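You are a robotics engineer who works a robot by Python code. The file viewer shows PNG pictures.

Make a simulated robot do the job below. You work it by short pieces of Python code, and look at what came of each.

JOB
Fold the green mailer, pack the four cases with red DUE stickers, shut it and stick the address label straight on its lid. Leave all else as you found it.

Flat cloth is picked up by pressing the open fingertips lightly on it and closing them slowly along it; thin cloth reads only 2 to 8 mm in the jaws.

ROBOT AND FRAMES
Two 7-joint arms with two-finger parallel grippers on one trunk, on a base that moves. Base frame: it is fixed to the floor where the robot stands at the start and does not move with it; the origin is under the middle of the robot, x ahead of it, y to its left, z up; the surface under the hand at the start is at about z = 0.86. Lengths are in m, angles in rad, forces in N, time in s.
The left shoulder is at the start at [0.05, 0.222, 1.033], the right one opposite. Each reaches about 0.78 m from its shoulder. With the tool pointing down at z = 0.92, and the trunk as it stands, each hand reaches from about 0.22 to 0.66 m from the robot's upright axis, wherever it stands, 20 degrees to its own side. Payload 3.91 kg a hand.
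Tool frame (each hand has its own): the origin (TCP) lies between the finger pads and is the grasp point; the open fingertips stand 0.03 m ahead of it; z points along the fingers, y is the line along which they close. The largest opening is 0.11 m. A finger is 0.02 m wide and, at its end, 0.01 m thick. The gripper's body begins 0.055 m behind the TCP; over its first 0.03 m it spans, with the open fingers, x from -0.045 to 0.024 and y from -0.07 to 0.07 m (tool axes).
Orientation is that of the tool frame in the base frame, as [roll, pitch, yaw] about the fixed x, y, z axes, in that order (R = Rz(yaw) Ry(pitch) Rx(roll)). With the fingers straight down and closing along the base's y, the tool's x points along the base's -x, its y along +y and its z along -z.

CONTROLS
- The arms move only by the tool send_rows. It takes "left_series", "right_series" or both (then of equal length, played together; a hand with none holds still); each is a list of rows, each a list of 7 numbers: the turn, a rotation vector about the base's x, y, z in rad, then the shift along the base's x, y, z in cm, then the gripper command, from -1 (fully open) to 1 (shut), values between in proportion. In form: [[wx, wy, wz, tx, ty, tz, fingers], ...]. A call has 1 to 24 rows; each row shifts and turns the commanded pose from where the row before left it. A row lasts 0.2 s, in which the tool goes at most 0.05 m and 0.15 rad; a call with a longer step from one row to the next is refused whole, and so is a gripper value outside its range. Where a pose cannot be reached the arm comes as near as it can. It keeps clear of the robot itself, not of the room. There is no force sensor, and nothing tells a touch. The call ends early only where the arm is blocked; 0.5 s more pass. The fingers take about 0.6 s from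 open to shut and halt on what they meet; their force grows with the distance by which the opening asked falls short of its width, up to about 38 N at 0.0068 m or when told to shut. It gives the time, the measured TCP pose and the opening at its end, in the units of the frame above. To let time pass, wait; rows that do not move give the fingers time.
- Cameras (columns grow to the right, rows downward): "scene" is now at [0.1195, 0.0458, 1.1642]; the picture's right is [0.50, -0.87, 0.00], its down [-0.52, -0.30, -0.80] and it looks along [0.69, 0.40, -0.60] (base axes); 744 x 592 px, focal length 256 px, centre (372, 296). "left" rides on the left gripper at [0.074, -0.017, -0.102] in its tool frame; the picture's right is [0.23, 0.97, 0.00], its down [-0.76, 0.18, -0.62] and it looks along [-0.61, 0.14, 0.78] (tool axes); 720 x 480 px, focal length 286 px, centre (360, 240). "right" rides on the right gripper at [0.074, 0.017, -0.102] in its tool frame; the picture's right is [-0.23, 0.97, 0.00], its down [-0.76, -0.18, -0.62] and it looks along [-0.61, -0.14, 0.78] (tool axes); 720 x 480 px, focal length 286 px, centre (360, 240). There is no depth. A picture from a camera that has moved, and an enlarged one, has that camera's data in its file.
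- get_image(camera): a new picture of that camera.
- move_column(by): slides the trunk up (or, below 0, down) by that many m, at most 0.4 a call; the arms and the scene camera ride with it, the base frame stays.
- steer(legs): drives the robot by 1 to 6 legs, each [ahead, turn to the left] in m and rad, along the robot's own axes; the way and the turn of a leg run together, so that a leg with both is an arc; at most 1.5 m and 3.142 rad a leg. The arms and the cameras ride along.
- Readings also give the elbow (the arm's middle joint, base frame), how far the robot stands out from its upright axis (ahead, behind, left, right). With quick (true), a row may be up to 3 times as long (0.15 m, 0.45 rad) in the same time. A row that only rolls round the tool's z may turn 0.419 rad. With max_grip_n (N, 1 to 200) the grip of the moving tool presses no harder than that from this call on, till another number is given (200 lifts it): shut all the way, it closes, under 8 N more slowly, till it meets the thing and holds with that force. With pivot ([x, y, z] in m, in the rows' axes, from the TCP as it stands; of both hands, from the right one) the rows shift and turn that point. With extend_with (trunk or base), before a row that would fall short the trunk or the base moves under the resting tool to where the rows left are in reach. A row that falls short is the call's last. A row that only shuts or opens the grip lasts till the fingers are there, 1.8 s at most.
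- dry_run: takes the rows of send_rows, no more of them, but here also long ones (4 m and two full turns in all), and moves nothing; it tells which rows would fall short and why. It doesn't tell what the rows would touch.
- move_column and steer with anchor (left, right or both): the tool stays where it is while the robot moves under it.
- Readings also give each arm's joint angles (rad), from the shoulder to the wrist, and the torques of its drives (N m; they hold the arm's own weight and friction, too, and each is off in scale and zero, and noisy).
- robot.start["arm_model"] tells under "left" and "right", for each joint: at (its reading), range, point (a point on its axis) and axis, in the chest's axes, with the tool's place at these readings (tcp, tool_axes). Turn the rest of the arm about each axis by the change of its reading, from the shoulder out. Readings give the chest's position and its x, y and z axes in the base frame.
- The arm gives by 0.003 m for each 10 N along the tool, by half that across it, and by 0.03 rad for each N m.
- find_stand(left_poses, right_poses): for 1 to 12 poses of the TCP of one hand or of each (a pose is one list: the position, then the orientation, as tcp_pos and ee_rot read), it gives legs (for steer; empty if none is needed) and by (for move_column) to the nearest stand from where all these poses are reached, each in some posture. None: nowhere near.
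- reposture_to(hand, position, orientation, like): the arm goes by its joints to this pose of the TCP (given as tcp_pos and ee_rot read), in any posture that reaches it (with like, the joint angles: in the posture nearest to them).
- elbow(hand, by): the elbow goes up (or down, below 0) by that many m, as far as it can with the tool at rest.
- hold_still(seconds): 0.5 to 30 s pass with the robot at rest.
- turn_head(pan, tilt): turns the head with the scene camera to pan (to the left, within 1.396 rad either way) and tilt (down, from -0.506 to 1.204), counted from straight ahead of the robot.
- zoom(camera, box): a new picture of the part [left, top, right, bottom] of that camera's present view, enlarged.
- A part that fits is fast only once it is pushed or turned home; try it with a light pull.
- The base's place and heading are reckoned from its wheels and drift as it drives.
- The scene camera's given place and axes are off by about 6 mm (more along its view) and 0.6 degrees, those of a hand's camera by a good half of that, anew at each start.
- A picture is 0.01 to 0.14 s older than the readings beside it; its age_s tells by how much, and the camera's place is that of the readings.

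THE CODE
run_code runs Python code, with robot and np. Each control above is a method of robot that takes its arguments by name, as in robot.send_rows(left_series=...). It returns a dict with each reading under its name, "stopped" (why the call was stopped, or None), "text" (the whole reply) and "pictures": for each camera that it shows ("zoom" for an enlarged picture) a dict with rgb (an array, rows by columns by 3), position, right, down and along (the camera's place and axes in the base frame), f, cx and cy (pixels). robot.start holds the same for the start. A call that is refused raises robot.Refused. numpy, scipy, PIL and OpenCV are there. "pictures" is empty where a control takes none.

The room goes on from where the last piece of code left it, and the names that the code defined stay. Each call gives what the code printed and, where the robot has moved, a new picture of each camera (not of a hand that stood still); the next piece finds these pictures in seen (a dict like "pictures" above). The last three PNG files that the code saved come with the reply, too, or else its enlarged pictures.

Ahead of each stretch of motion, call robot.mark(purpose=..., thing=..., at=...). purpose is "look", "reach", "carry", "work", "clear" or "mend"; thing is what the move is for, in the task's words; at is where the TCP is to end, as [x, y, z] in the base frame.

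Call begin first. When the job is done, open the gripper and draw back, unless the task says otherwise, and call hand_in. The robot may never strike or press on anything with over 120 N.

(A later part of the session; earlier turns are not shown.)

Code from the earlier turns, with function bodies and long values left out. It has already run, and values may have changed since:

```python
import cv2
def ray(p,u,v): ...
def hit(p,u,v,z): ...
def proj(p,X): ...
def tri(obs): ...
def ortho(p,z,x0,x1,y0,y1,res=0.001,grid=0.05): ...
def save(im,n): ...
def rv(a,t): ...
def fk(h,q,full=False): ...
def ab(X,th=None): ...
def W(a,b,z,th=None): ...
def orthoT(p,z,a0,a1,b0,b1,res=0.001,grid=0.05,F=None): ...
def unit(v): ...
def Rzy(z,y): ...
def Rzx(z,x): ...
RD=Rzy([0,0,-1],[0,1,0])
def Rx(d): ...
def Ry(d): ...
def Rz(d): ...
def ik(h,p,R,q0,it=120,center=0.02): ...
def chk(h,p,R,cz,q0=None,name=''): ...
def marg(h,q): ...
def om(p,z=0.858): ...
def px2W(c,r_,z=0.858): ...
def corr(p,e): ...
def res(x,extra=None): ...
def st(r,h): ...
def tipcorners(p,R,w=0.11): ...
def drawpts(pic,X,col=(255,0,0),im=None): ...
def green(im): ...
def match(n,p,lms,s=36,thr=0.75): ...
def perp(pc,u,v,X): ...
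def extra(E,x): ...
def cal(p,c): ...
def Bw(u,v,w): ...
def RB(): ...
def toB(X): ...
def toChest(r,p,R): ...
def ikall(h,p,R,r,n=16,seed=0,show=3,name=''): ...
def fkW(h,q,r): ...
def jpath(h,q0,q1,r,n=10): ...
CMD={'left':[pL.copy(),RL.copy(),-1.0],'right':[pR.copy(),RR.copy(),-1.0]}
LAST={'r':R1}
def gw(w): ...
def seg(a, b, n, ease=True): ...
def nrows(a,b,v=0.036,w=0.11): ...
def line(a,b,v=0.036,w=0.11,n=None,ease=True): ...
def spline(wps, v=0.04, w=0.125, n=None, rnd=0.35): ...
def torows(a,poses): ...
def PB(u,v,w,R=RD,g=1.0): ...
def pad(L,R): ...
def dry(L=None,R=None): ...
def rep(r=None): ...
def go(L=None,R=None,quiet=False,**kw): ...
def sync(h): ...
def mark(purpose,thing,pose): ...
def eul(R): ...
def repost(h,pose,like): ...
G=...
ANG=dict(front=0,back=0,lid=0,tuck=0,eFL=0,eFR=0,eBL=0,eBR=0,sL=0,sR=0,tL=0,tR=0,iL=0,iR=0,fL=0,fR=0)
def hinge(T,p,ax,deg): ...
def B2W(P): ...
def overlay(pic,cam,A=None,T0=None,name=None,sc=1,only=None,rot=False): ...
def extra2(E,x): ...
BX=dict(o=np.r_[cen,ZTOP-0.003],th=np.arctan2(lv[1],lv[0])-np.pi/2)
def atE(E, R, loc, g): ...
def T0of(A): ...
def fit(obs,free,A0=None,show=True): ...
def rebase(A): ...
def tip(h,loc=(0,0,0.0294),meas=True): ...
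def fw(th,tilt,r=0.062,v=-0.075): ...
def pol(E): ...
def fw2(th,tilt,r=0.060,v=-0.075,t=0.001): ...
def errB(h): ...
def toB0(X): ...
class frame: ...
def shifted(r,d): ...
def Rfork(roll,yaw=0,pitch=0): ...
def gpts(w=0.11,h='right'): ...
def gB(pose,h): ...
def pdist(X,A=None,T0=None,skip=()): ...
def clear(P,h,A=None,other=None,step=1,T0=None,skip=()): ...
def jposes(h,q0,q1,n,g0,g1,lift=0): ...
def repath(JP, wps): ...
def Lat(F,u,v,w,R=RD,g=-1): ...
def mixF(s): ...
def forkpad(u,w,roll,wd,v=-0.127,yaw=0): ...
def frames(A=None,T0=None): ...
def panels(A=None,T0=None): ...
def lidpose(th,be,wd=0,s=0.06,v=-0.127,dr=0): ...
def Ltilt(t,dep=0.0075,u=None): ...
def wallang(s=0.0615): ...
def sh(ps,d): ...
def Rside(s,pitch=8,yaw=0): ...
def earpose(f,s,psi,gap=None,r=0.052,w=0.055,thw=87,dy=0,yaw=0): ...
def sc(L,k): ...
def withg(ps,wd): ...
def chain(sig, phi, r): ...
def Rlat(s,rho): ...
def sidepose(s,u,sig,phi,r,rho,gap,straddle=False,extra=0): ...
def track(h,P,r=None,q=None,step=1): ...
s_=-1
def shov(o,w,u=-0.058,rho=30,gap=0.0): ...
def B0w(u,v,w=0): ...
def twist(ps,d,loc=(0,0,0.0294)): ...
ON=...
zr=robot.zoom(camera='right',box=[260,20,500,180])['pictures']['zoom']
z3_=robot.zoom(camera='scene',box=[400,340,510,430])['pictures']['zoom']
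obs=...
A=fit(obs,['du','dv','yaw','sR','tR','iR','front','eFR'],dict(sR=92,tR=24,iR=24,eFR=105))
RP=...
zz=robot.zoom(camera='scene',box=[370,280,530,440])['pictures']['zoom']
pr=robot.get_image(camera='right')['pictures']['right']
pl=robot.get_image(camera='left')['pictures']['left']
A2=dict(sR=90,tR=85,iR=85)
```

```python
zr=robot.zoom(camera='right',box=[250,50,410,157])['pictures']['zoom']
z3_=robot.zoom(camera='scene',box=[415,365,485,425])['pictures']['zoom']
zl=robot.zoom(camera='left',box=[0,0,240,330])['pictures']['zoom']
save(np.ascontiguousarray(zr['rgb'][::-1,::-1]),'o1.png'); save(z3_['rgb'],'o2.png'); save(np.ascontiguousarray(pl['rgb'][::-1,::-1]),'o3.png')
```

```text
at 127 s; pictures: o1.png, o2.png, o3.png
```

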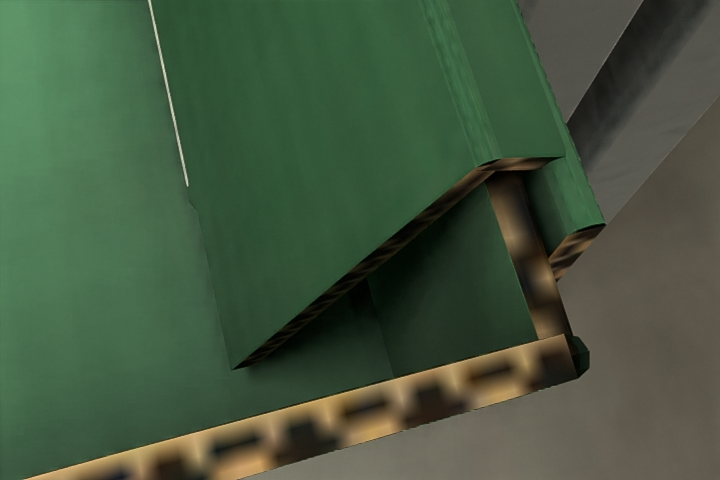

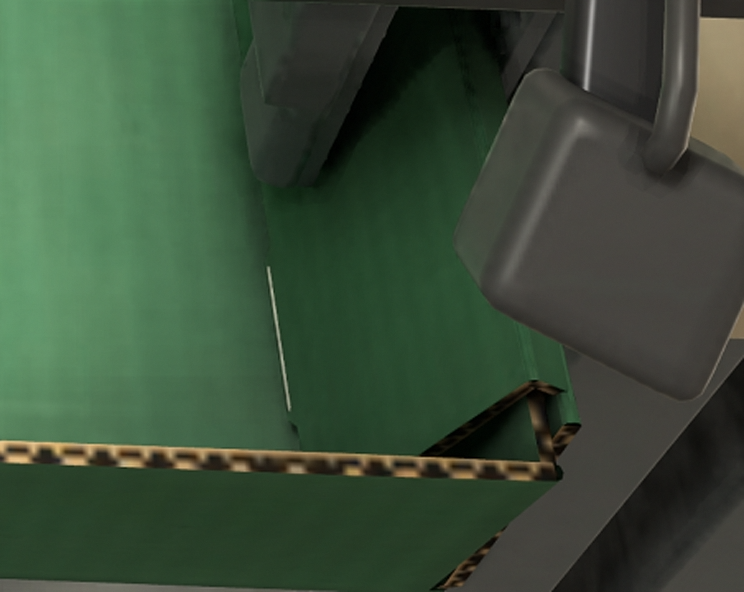

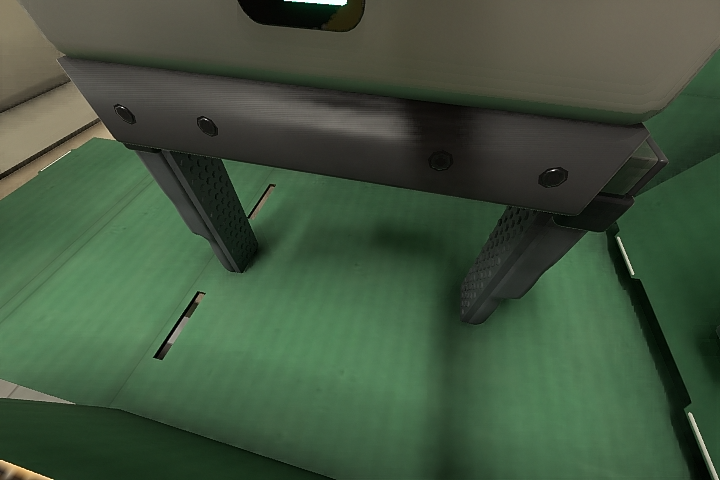

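```python
def un(L,W_=720,H_=480): return [(n,l,(W_-1-uv[0],H_-1-uv[1])) for n,l,uv in L]
obs=[(zr,'right',un([('iR',(-.0735,-.2745,0),(232,369)),('iR',(-.076,-.203,0),(478,168)),('tR',(-.076,-.203,0),(497,159)),('tR',(-.076,-.1965,0),(565,156)),('sR',(-.08,-.1965,0),(605,224)),('front',(-.1525,-.12,0),(578,377)),('front',(-.1525,-.12,.003),(565,335))])),
(z3_,'scene',[('sR',(-.08,-.1965,0),(580,424)),('tR',(-.076,-.1965,0),(565,390)),('tR',(-.076,-.203,0),(536,380)),('front',(-.1525,-.12,0),(555,478))]),
(pl,'left',un([('base',(-.058,.117),(158,359)),('base',(-.026,.117),(201,293)),('base',(.058,.117),(272,185)),('iR',(-.026,-.2745,0),(690,405)),('iR',(.026,-.2745,0),(640,280))]))]
A=fit(obs,['du','dv','sR','tR','iR','front'],dict(sR=90,tR=75,iR=70,front=87))
for e in (92,100,108):
    overlay(zr,'right',dict(A,eFR=e),T0of(A),name='o%d.png'%((e-84)//8),sc=1.5,only=['eFR','iR','tR','sR','front'],rot=True)
```

```text
{'du': 1.0, 'dv': 2.1, 'sR': 89.7, 'tR': 56.2, 'iR': 103.6, 'front': 83.9} res mm [9.6 0.9 1.9 2.1 1.5 1.5 1.  2.8 2.  2.4 2.8 1.2 0.6 0.8 1.2 3.9]
at 127 s; pictures: o1.png, o2.png, o3.png
```

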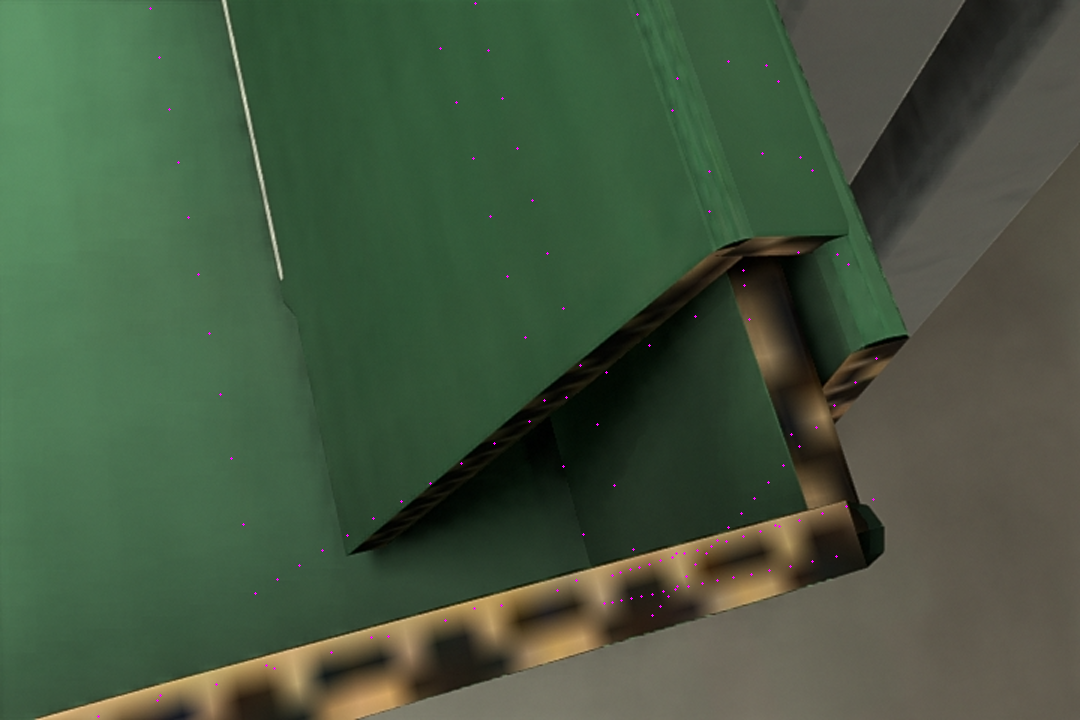

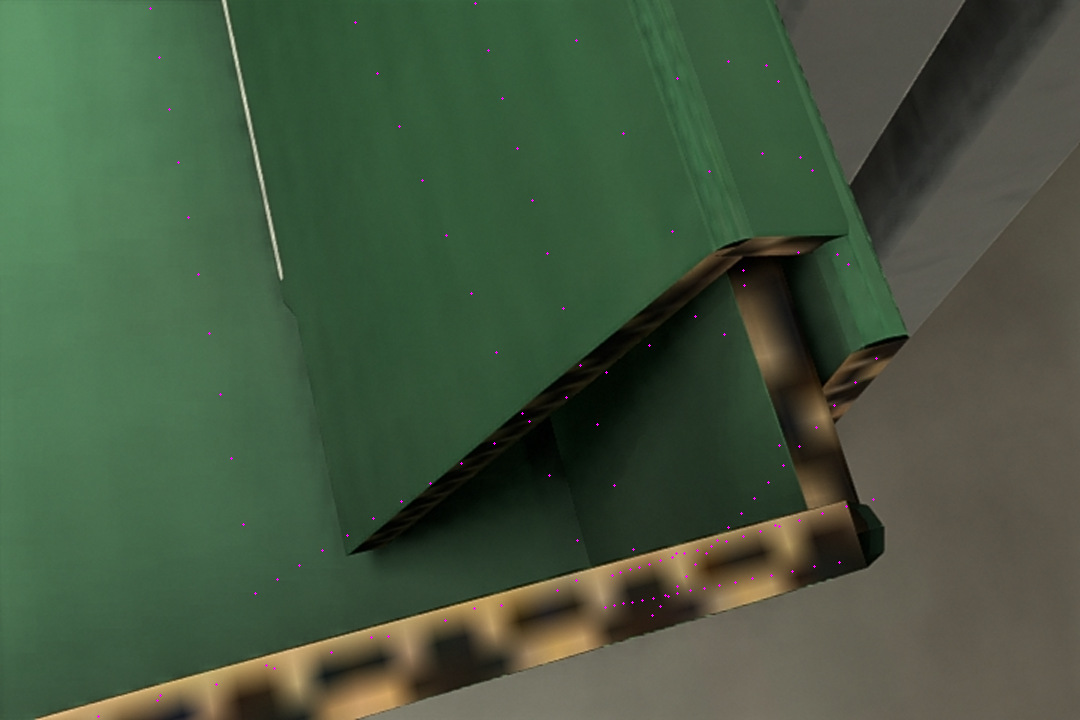

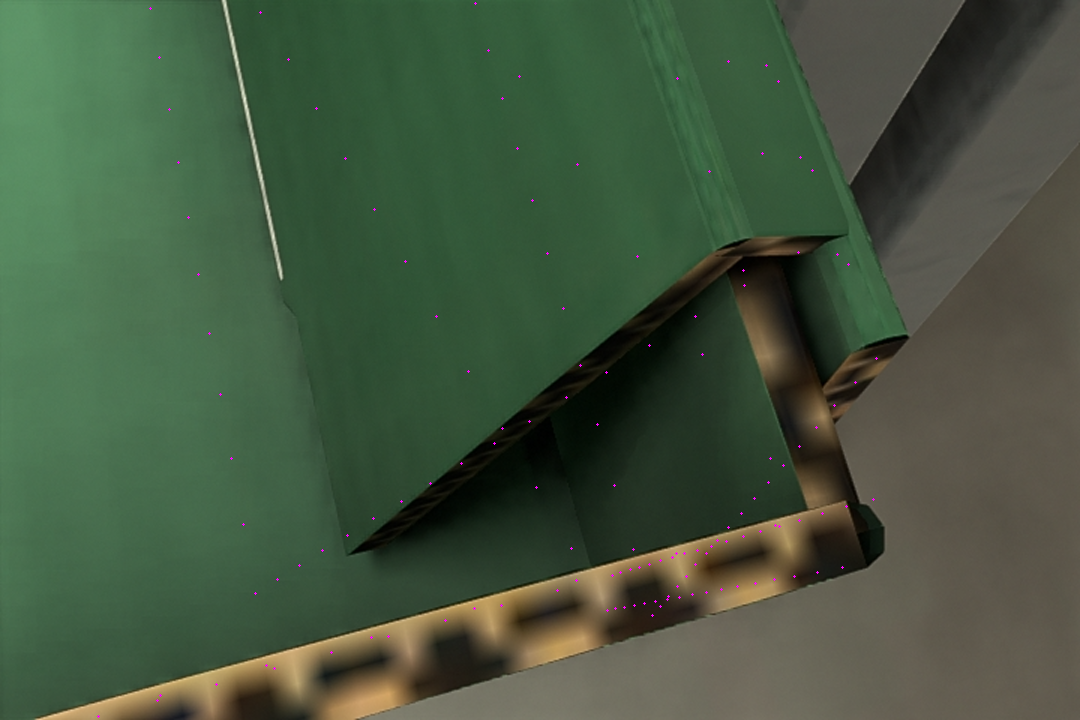

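```python
def overlay(pic,cam,A=None,T0=None,name=None,sc=1,only=None,rot=False,gap=7):
    pc=cal(pic,cam); im=cv2.resize(pic['rgb'],None,fx=sc,fy=sc,interpolation=cv2.INTER_CUBIC) if sc!=1 else pic['rgb'].copy()
    for n,P in panels(A,T0).items():
        if only and n not in only: continue
        Pw=B2W(P)
        for p,q in zip(Pw,np.roll(Pw,1,0)):
            X=p+(q-p)*np.linspace(0,1,600)[:,None]; X=X[(X-pc['position'])@pc['along']>0.02]; last=None
            for u,v in (proj(pc,X)+0.5)*sc-0.5:
                if 0<=u<im.shape[1] and 0<=v<im.shape[0] and (last is None or np.hypot(u-last[0],v-last[1])>=gap):
                    cv2.circle(im,(int(round(u)),int(round(v))),1,(255,0,255),-1); last=(u,v)
    if rot: im=np.ascontiguousarray(im[::-1,::-1])
    if name: save(im,name)
    return im
z2_=robot.zoom(camera='scene',box=[280,170,520,360])['pictures']['zoom']
z4_=robot.zoom(camera='scene',box=[400,285,480,350])['pictures']['zoom']
save(z2_['rgb'],'o1.png'); save(z4_['rgb'],'o2.png')
overlay(zl,'left',dict(sR=90,tR=57,iR=89,back=85),name='o3.png',sc=1.5,only=['iR','back','base'],rot=True);
```

```text
at 127 s; pictures: o1.png, o2.png, o3.png
```

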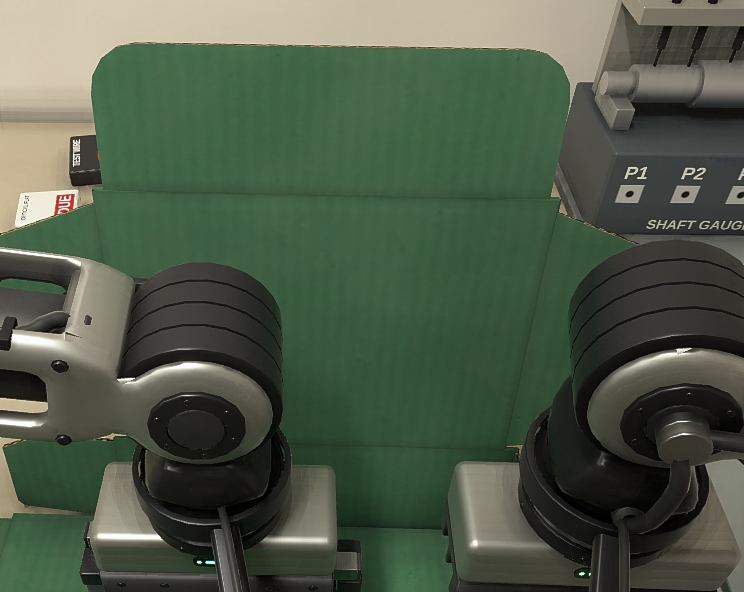

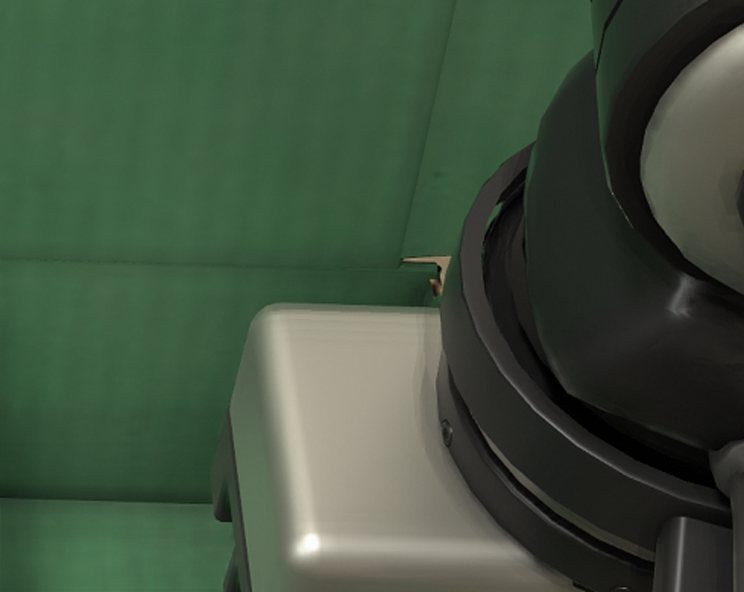

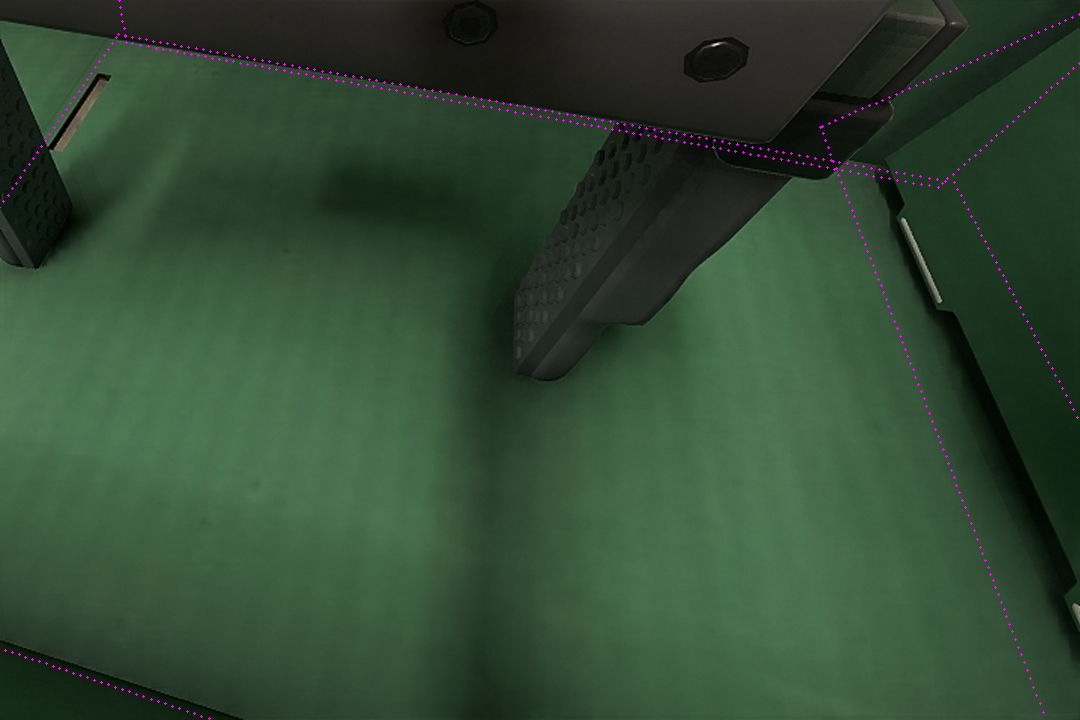

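```python
def rayB(pic,cam,u,v):
    pc=cal(pic,cam); return toB(pc['position']),ray(pc,u,v)@RB()
def vw(obs):
    A_=np.zeros((2,2)); b=np.zeros(2); L=[]
    for pic,cam,u,v in obs:
        o,d=rayB(pic,cam,u,v); d2=unit(d[1:]); M=np.eye(2)-np.outer(d2,d2); A_+=M; b+=M@o[1:]; L.append((o,d,M))
    X=np.linalg.solve(A_,b)
    return X,[round(float(np.linalg.norm(M@(X-o[1:]))*1000),1) for o,d,M in L],[round(float(o[0]+d[0]*(X[1]-o[2])/d[2]),4) for o,d,M in L]
R_=lambda u,v:(719-u,479-v)
print('edge',vw([(zr,'right',*R_(232,369)),(pl,'left',*R_(690,405)),(pl,'left',*R_(641,280)),(z3_,'scene',298,430)]))
print('white',vw([(zr,'right',*R_(187,184)),(pl,'left',*R_(690,415)),(pl,'left',*R_(632,275)),(z3_,'scene',289,408)]))
print('hinge2 outer',vw([(zr,'right',*R_(497,159)),(z3_,'scene',536,380)]))
print('outer top',vw([(zr,'right',*R_(605,224)),(z3_,'scene',580,424)]))
for pic,cam,uv in((zr,'right',R_(232,369)),(pl,'left',R_(690,405)),(z3_,'scene',(298,430))): print(rayB(pic,cam,*uv))
print(tip('right',(0,0.0164,0.0294)),tip('right',(0,-0.0164,0.0294)))
r=robot.get_image(camera='left'); rep(r); print(r['t'])
```

```text
edge (array([-0.1017,  0.0012]), [1.9, 0.8, 0.0, 2.6], [-0.0704, -0.0198, 0.0408, -0.0553])
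white (array([-0.1011, -0.0009]), [2.0, 0.1, 0.8, 2.8], [-0.05, -0.023, 0.0449, -0.0509])
hinge2 outer (array([-0.1066,  0.1139]), [0.0, 0.0], [-0.0825, -0.0904])
outer top (array([-0.0993,  0.1456]), [0.0, 0.0], [-0.0908, -0.1079])
(array([-0.0934, -0.0946,  0.1605]), array([ 0.1426, -0.0325, -0.9892]))
(array([-0.0717,  0.0274,  0.1327]), array([ 0.2726, -0.6712, -0.6893]))
(array([-0.2198,  0.0071,  0.4365]), array([ 0.3438, -0.2332, -0.9096]))
[-0.012  -0.0901  0.0377] [-0.012  -0.1229  0.037 ]
Traceback (most recent call last):
  File "code81", line 17, in <module>
    r=robot.get_image(camera='left'); rep(r); print(r['t'])
                                      ~~~^^^
  File "code22", line 54, in rep
    p,R=st(r,h); e=(p-CMD[h][0])@RB(); er=Rot.from_matrix(R@CMD[h][1].T).as_rotvec()@RB()
        ~~^^^^^
  File "code18", line 2, in st
    def st(r,h): return np.array(r[h+'_tcp_pos']),Rot.from_euler('xyz',r[h+'_ee_rot']).as_matrix()
                                 ~^^^^^^^^^^^^^^
KeyError: 'left_tcp_pos'
at 127 s; pictures: none, as the robot has not moved
```

```python
LAST['r']=robot.hold_still(seconds=0.5); rep()
zz=robot.zoom(camera='scene',box=[370,280,530,440])['pictures']['zoom']; pr=robot.get_image(camera='right')['pictures']['right']; pl=robot.get_image(camera='left')['pictures']['left']
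A2=dict(sR=90,tR=80,iR=88); overlay(zz,'scene',A2,name='o1.png',sc=1.3,only=['iR','sR']); overlay(pr,'right',A2,name='o2.png',sc=1.5,only=['iR','sR'],rot=True); overlay(pl,'left',A2,name='o3.png',sc=1.5,only=['iR','sR'],rot=True);
```

```text
l B [0.0013 0.0475 0.0317] err mm [ 2.1 -0.9  6.5] rot [ 0.001  0.    -0.003] w 0.1102 q [ 1.41  0.37 -1.74  1.9   1.35 -1.41  1.54] tq [6.56, -0.76, 4.07, 0.4, 0.33, 0.23, 0.06]
r B [-0.0162 -0.1148  0.0561] err mm [-0.2  1.1  0.6] rot [ 0.003 -0.008  0.001] w 0.0192 q [ 1.08  0.75 -1.32  2.19 -1.93  1.69 -1.72] tq [10.14, 1.54, 4.39, 2.21, -0.06, 0.5, -0.07]
at 128 s; pictures: scene, right, o1.png, o2.png, o3.png
```

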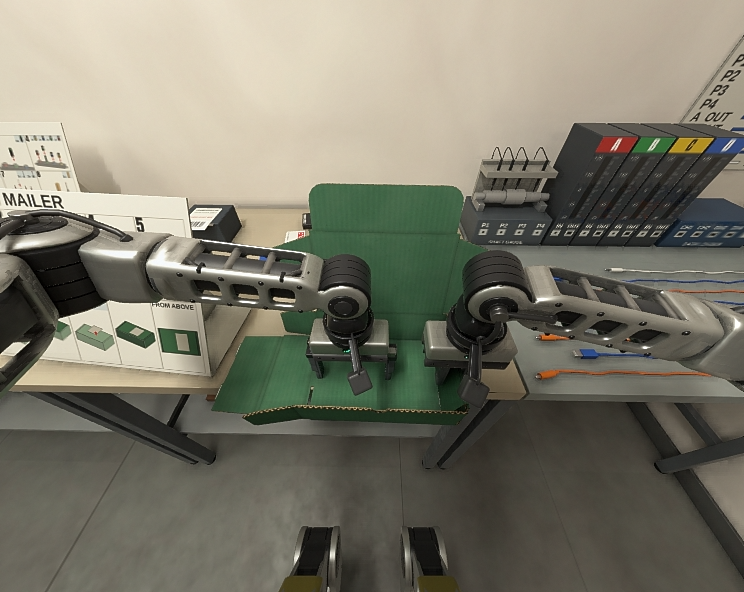

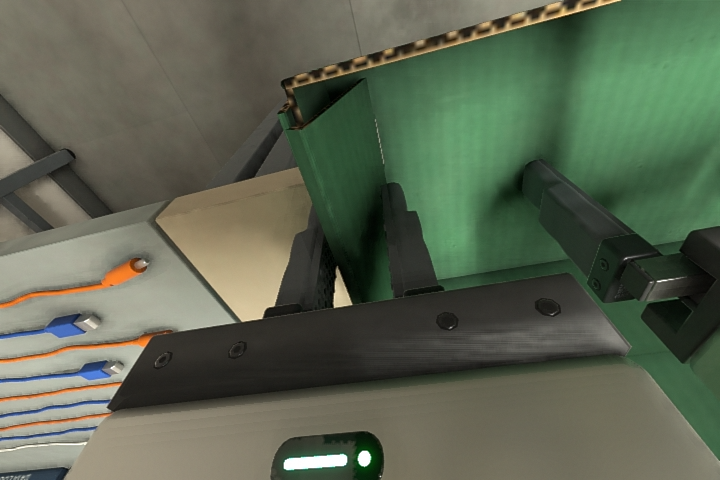

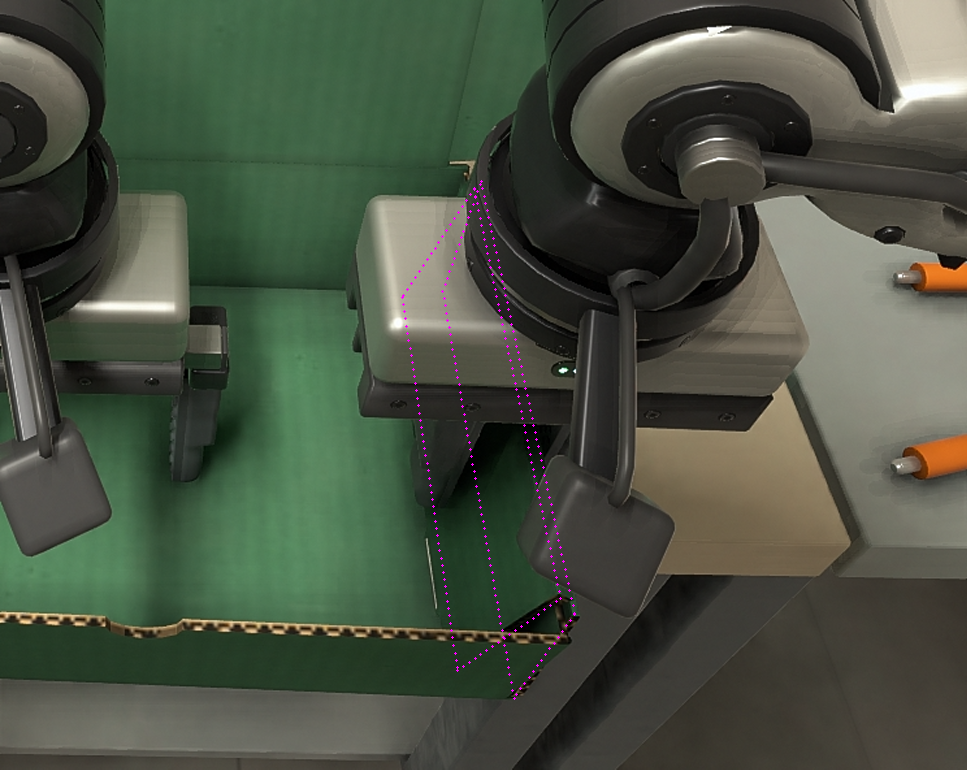

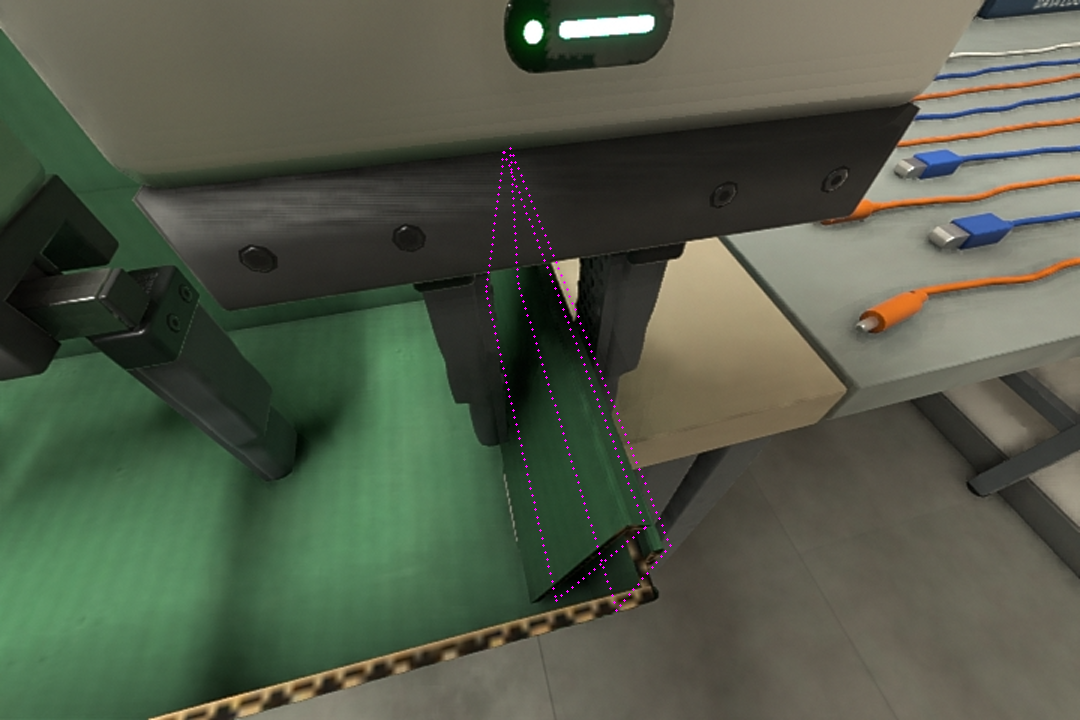

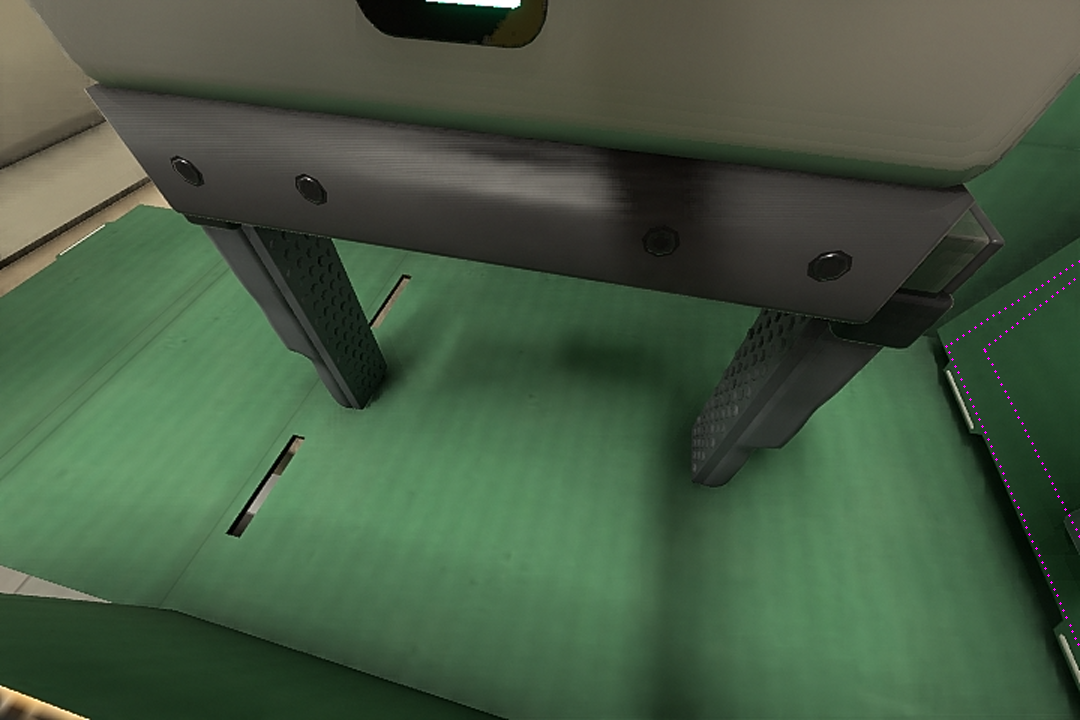

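```python
RP=[PB(-0.016,-0.1168,0.0562,RD,gw(0.014)),PB(-0.016,-0.118,0.057,RD,gw(0.010)),PB(-0.016,-0.119,0.057,RD,gw(0.005)),PB(-0.016,-0.119,0.0565,RD,1),PB(-0.016,-0.119,0.0565,RD,1)]
mark('work','press the right inner wall out against the ears',RP[-1]); go(R=RP,max_grip_n=28)
LAST['r']=robot.hold_still(seconds=0.5); rep()
zr=robot.zoom(camera='right',box=[260,50,420,157])['pictures']['zoom']; zl=robot.zoom(camera='left',box=[0,60,180,300])['pictures']['zoom']
save(np.ascontiguousarray(zr['rgb'][::-1,::-1]),'o1.png'); save(np.ascontiguousarray(zl['rgb'][::-1,::-1]),'o2.png')
```

```text
l B [0.0014 0.0475 0.0317] err mm [ 2.1 -0.9  6.5] rot [ 0.001  0.    -0.003] w 0.1102 q [ 1.41  0.37 -1.74  1.9   1.35 -1.41  1.54] tq [6.25, -1.14, 4.41, 0.5, 0.13, 0.47, 0.06]
r B [-0.0149 -0.1176  0.056 ] err mm [ 1.1  1.4 -0.5] rot [-0.005  0.002  0.001] w 0.0085 q [ 1.08  0.76 -1.32  2.19 -1.92  1.7  -1.73] tq [12.39, 0.33, 5.86, 2.27, -0.04, -0.11, -0.13]
l B [0.0015 0.0474 0.0317] err mm [ 2.2 -0.9  6.5] rot [ 0.001  0.    -0.002] w 0.1102 q [ 1.41  0.37 -1.74  1.9   1.35 -1.41  1.54] tq [6.26, -1.06, 4.45, 0.74, 0.15, 0.47, 0.01]
r B [-0.0147 -0.1177  0.056 ] err mm [ 1.3  1.3 -0.5] rot [-0.003  0.002  0.001] w 0.0085 q [ 1.08  0.76 -1.32  2.19 -1.92  1.69 -1.73] tq [12.06, 0.69, 6.04, 2.36, -0.12, -0.14, -0.05]
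at 130 s; pictures: scene, right, o1.png, o2.png
```

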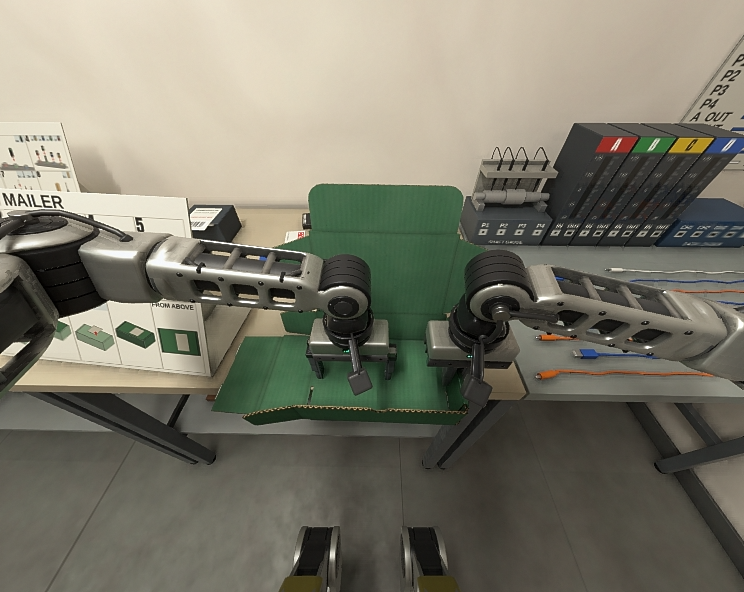

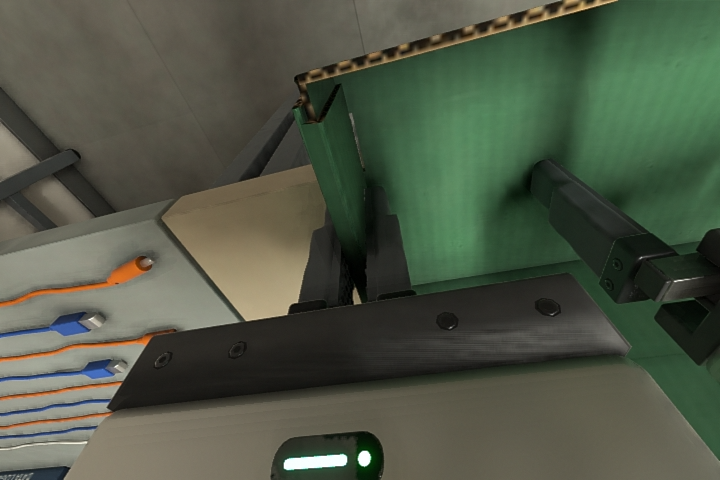

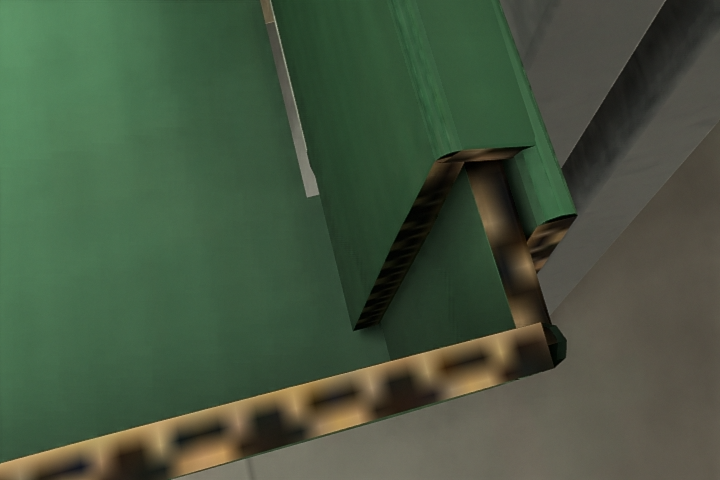

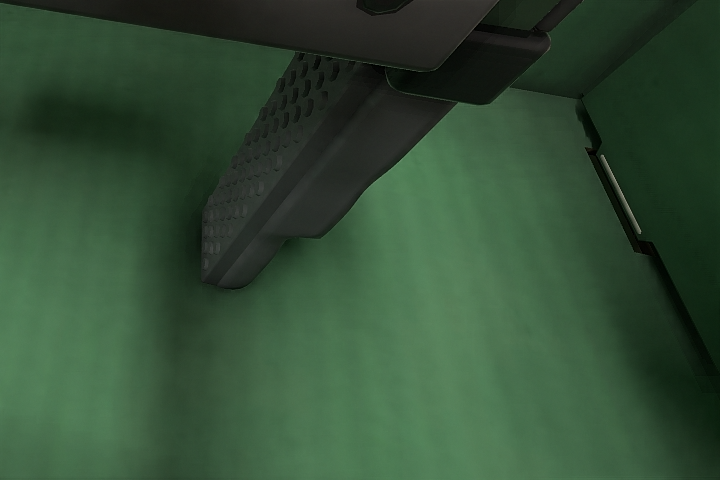

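```python
c=CMD['right']; RP=[sh(c,[0,0.001,-d]) for d in(0.004,0.008,0.012,0.012)]
mark('work','press the right inner wall down into its slots',RP[-1]); go(R=RP)
zr=robot.zoom(camera='right',box=[260,50,420,157])['pictures']['zoom']; zl=robot.zoom(camera='left',box=[0,60,180,300])['pictures']['zoom']
save(np.ascontiguousarray(zr['rgb'][::-1,::-1]),'o1.png'); save(np.ascontiguousarray(zl['rgb'][::-1,::-1]),'o2.png')
```

```text
l B [0.0013 0.0475 0.0317] err mm [ 2.1 -0.9  6.5] rot [ 0.001 -0.004 -0.002] w 0.1102 q [ 1.41  0.37 -1.74  1.9   1.35 -1.4   1.54] tq [5.96, -1.54, 4.24, 1.88, 0.92, 0.41, 0.02]
r B [-0.0147 -0.1177  0.0558] err mm [ 1.3  0.3 11.3] rot [-0.003 -0.     0.001] w 0.0086 q [ 1.08  0.75 -1.32  2.18 -1.92  1.69 -1.74] tq [4.96, 0.26, 0.48, -1.0, -0.81, -1.6, -0.07]
at 131 s; pictures: scene, o1.png, o2.png
```

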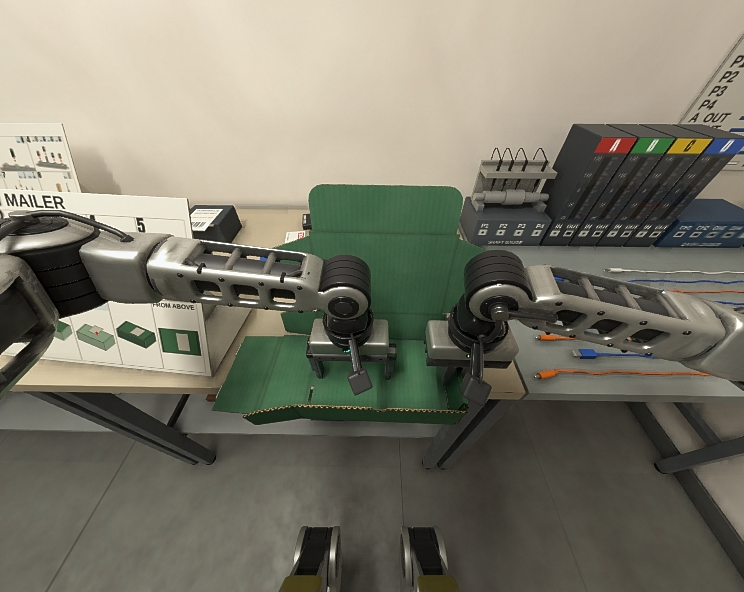

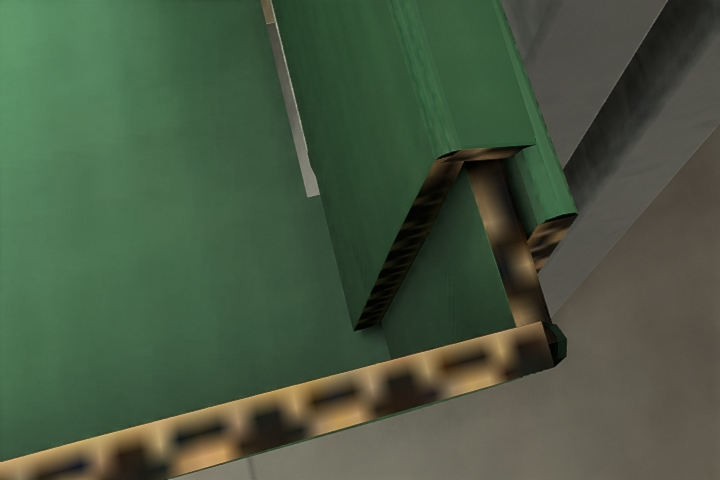

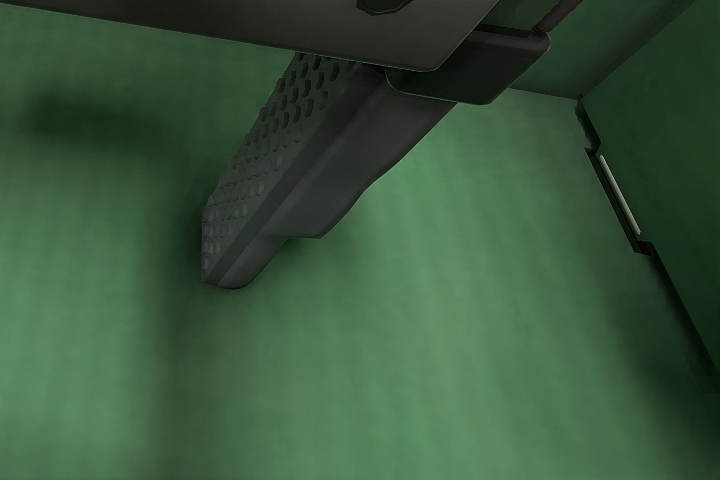

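```python
c=CMD['right']; RP=[c,sh(c,[0,0,-0.003]),sh(c,[0,0,-0.006]),sh(c,[0,0,-0.006])]
go(R=RP,max_grip_n=12)
zr=robot.zoom(camera='right',box=[260,50,420,157])['pictures']['zoom']; zl=robot.zoom(camera='left',box=[20,140,100,220])['pictures']['zoom']
save(np.ascontiguousarray(zr['rgb'][::-1,::-1]),'o1.png'); save(np.ascontiguousarray(zl['rgb'][::-1,::-1]),'o2.png')
```

```text
l B [0.0014 0.0475 0.0317] err mm [ 2.1 -0.9  6.5] rot [ 0.001 -0.002 -0.002] w 0.1101 q [ 1.41  0.37 -1.74  1.9   1.35 -1.41  1.54] tq [6.08, -0.51, 4.46, 1.41, 0.41, 0.54, -0.02]
r B [-0.0141 -0.1182  0.044 ] err mm [ 1.9 -0.2  5.5] rot [-0.004 -0.013  0.002] w 0.0087 q [ 1.06  0.76 -1.34  2.18 -1.96  1.67 -1.74] tq [6.35, -0.22, 1.96, 1.21, 0.01, -1.05, -0.04]
at 132 s; pictures: scene, right, o1.png, o2.png
```

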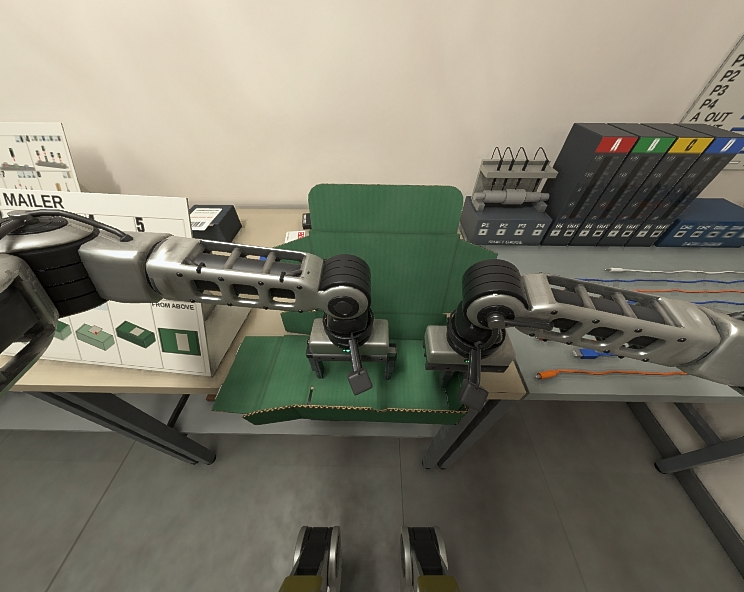

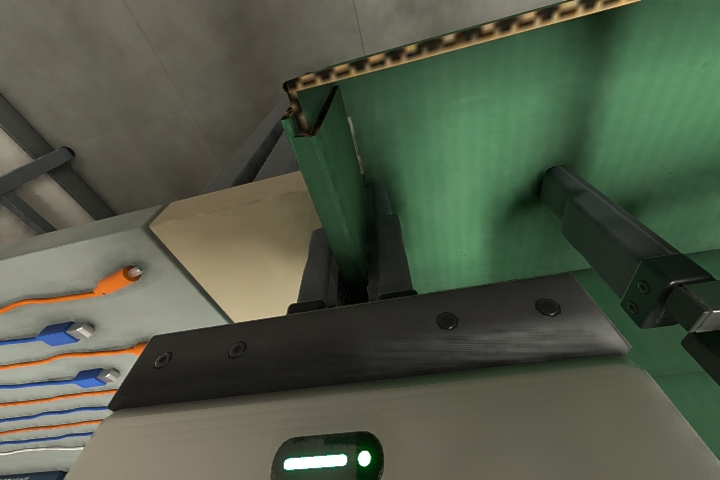

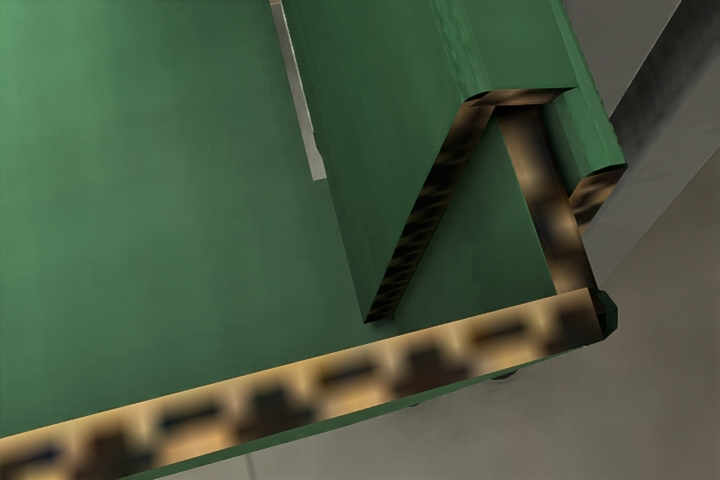

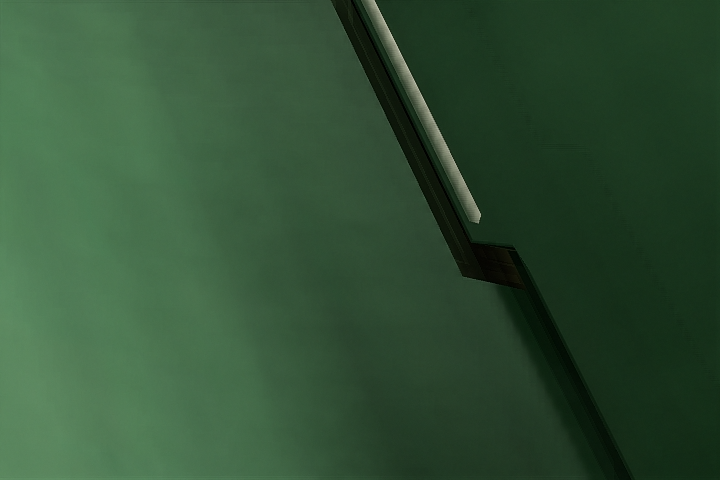

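```python
c=CMD['right']; vv=toB(c[0])[1]
def pit(u,w,p): return PB(u,vv,w,Ry(p)@RD,1.0)
RP=[pit(-0.018,0.045,2),pit(-0.024,0.047,8),pit(-0.032,0.048,14),pit(-0.039,0.048,19),pit(-0.042,0.047,22),pit(-0.042,0.042,22),pit(-0.042,0.037,22),pit(-0.042,0.033,22),pit(-0.042,0.033,22)]
clear(RP[4:5],'right',dict(back=86,lid=0,sR=90,tR=60,iR=120,eFR=90,eBR=90),skip=('sR','tR','iR','eFR','eBR','base'),other=[CMD['left']]); dry(R=RP)
mark('work','press the top of the right wall down',RP[-1]); go(R=RP,max_grip_n=7)
zr=robot.zoom(camera='right',box=[200,60,440,300])['pictures']['zoom']; zl=robot.zoom(camera='left',box=[0,100,140,240])['pictures']['zoom']
save(np.ascontiguousarray(zr['rgb'][::-1,::-1]),'o1.png'); save(np.ascontiguousarray(zl['rgb'][::-1,::-1]),'o2.png')
```

```text
0 [-0.042 -0.118  0.047] minw 0.016 (0.013, 'lid', array([ 0.082, -0.118,  0.234])) hand 0.022
every row is in reach
l B [-0.0028  0.0466  0.0327] err mm [-2.1 -1.8  7.5] rot [ 0.002  0.001 -0.008] w 0.11 q [ 1.41  0.37 -1.74  1.9   1.36 -1.41  1.53] tq [7.23, 0.71, 4.29, -1.42, -0.87, 0.0, 0.15]
r B [-0.0394 -0.1162  0.0394] err mm [2.6 1.8 6.4] rot [ 0.017 -0.012 -0.012] w 0.0112 q [ 1.02  0.71 -1.3   1.99 -1.62  1.73 -1.84] tq [7.67, 0.85, 1.17, 1.13, -0.18, 0.52, -0.24]
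at 134 s; pictures: scene, right, o1.png, o2.png
```

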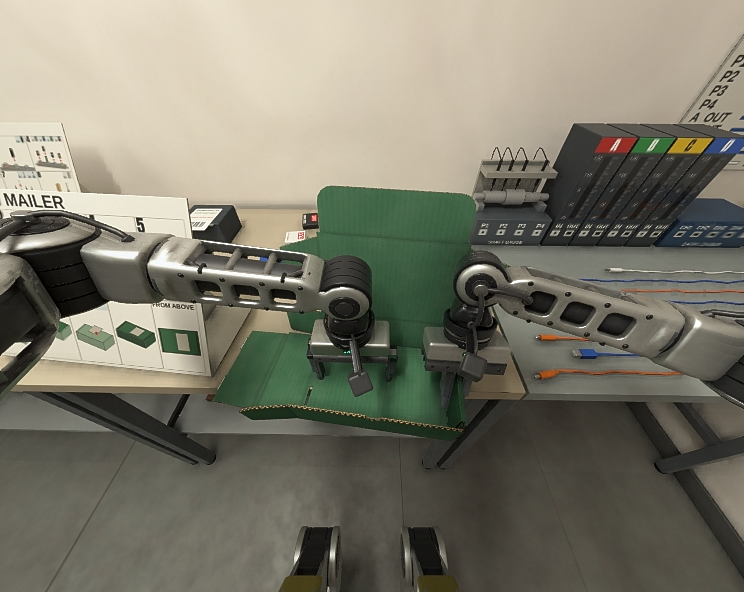

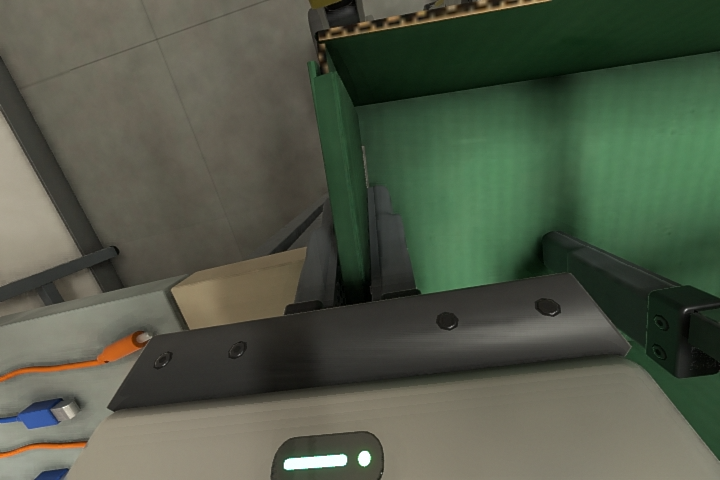

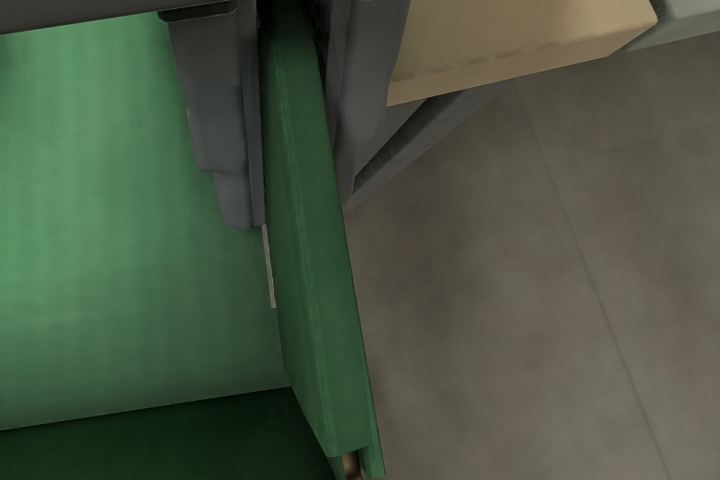

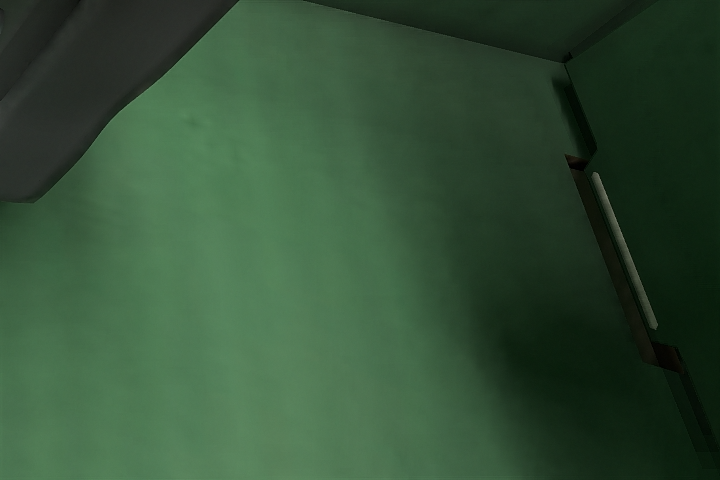

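```python
import inspect
ps={c:robot.get_image(camera=c)['pictures'][c] for c in ['scene','left','right']}
from PIL import Image
for c in ps: Image.fromarray(ps[c]['rgb']).resize((ps[c]['rgb'].shape[1]*2,ps[c]['rgb'].shape[0]*2),Image.LANCZOS).save(f'/tmp/now_{c}.png')
print(ANG); print(G); print(BX)
```

```text
{'front': 82, 'back': 79, 'lid': 0, 'tuck': 0, 'eFL': np.float64(-10.200042663682883), 'eFR': 100, 'eBL': np.float64(-2.6444998156906223), 'eBR': np.float64(98.1142563071021), 'sL': 0, 'sR': 90, 'tL': 0, 'tR': 0, 'iL': 0, 'iR': 0, 'fL': 0, 'fR': 0}
{'d': 0.0785, 'H': 0.074, 'ev': 0.12, 'el': 0.075, 'sv': 0.1235, 'sH': 0.073, 'strip': 0.0065, 'iH': 0.0715, 'lid': 0.154, 'lv': 0.112, 'fl': 0.064, 'tk': 0.068, 'tv': 0.107, 't': 0.003}
{'o': array([0.3898, 0.2259, 0.8602]), 'th': np.float64(0.22716386084207363)}
at 134 s; pictures: now_scene.png, now_left.png, now_right.png
```

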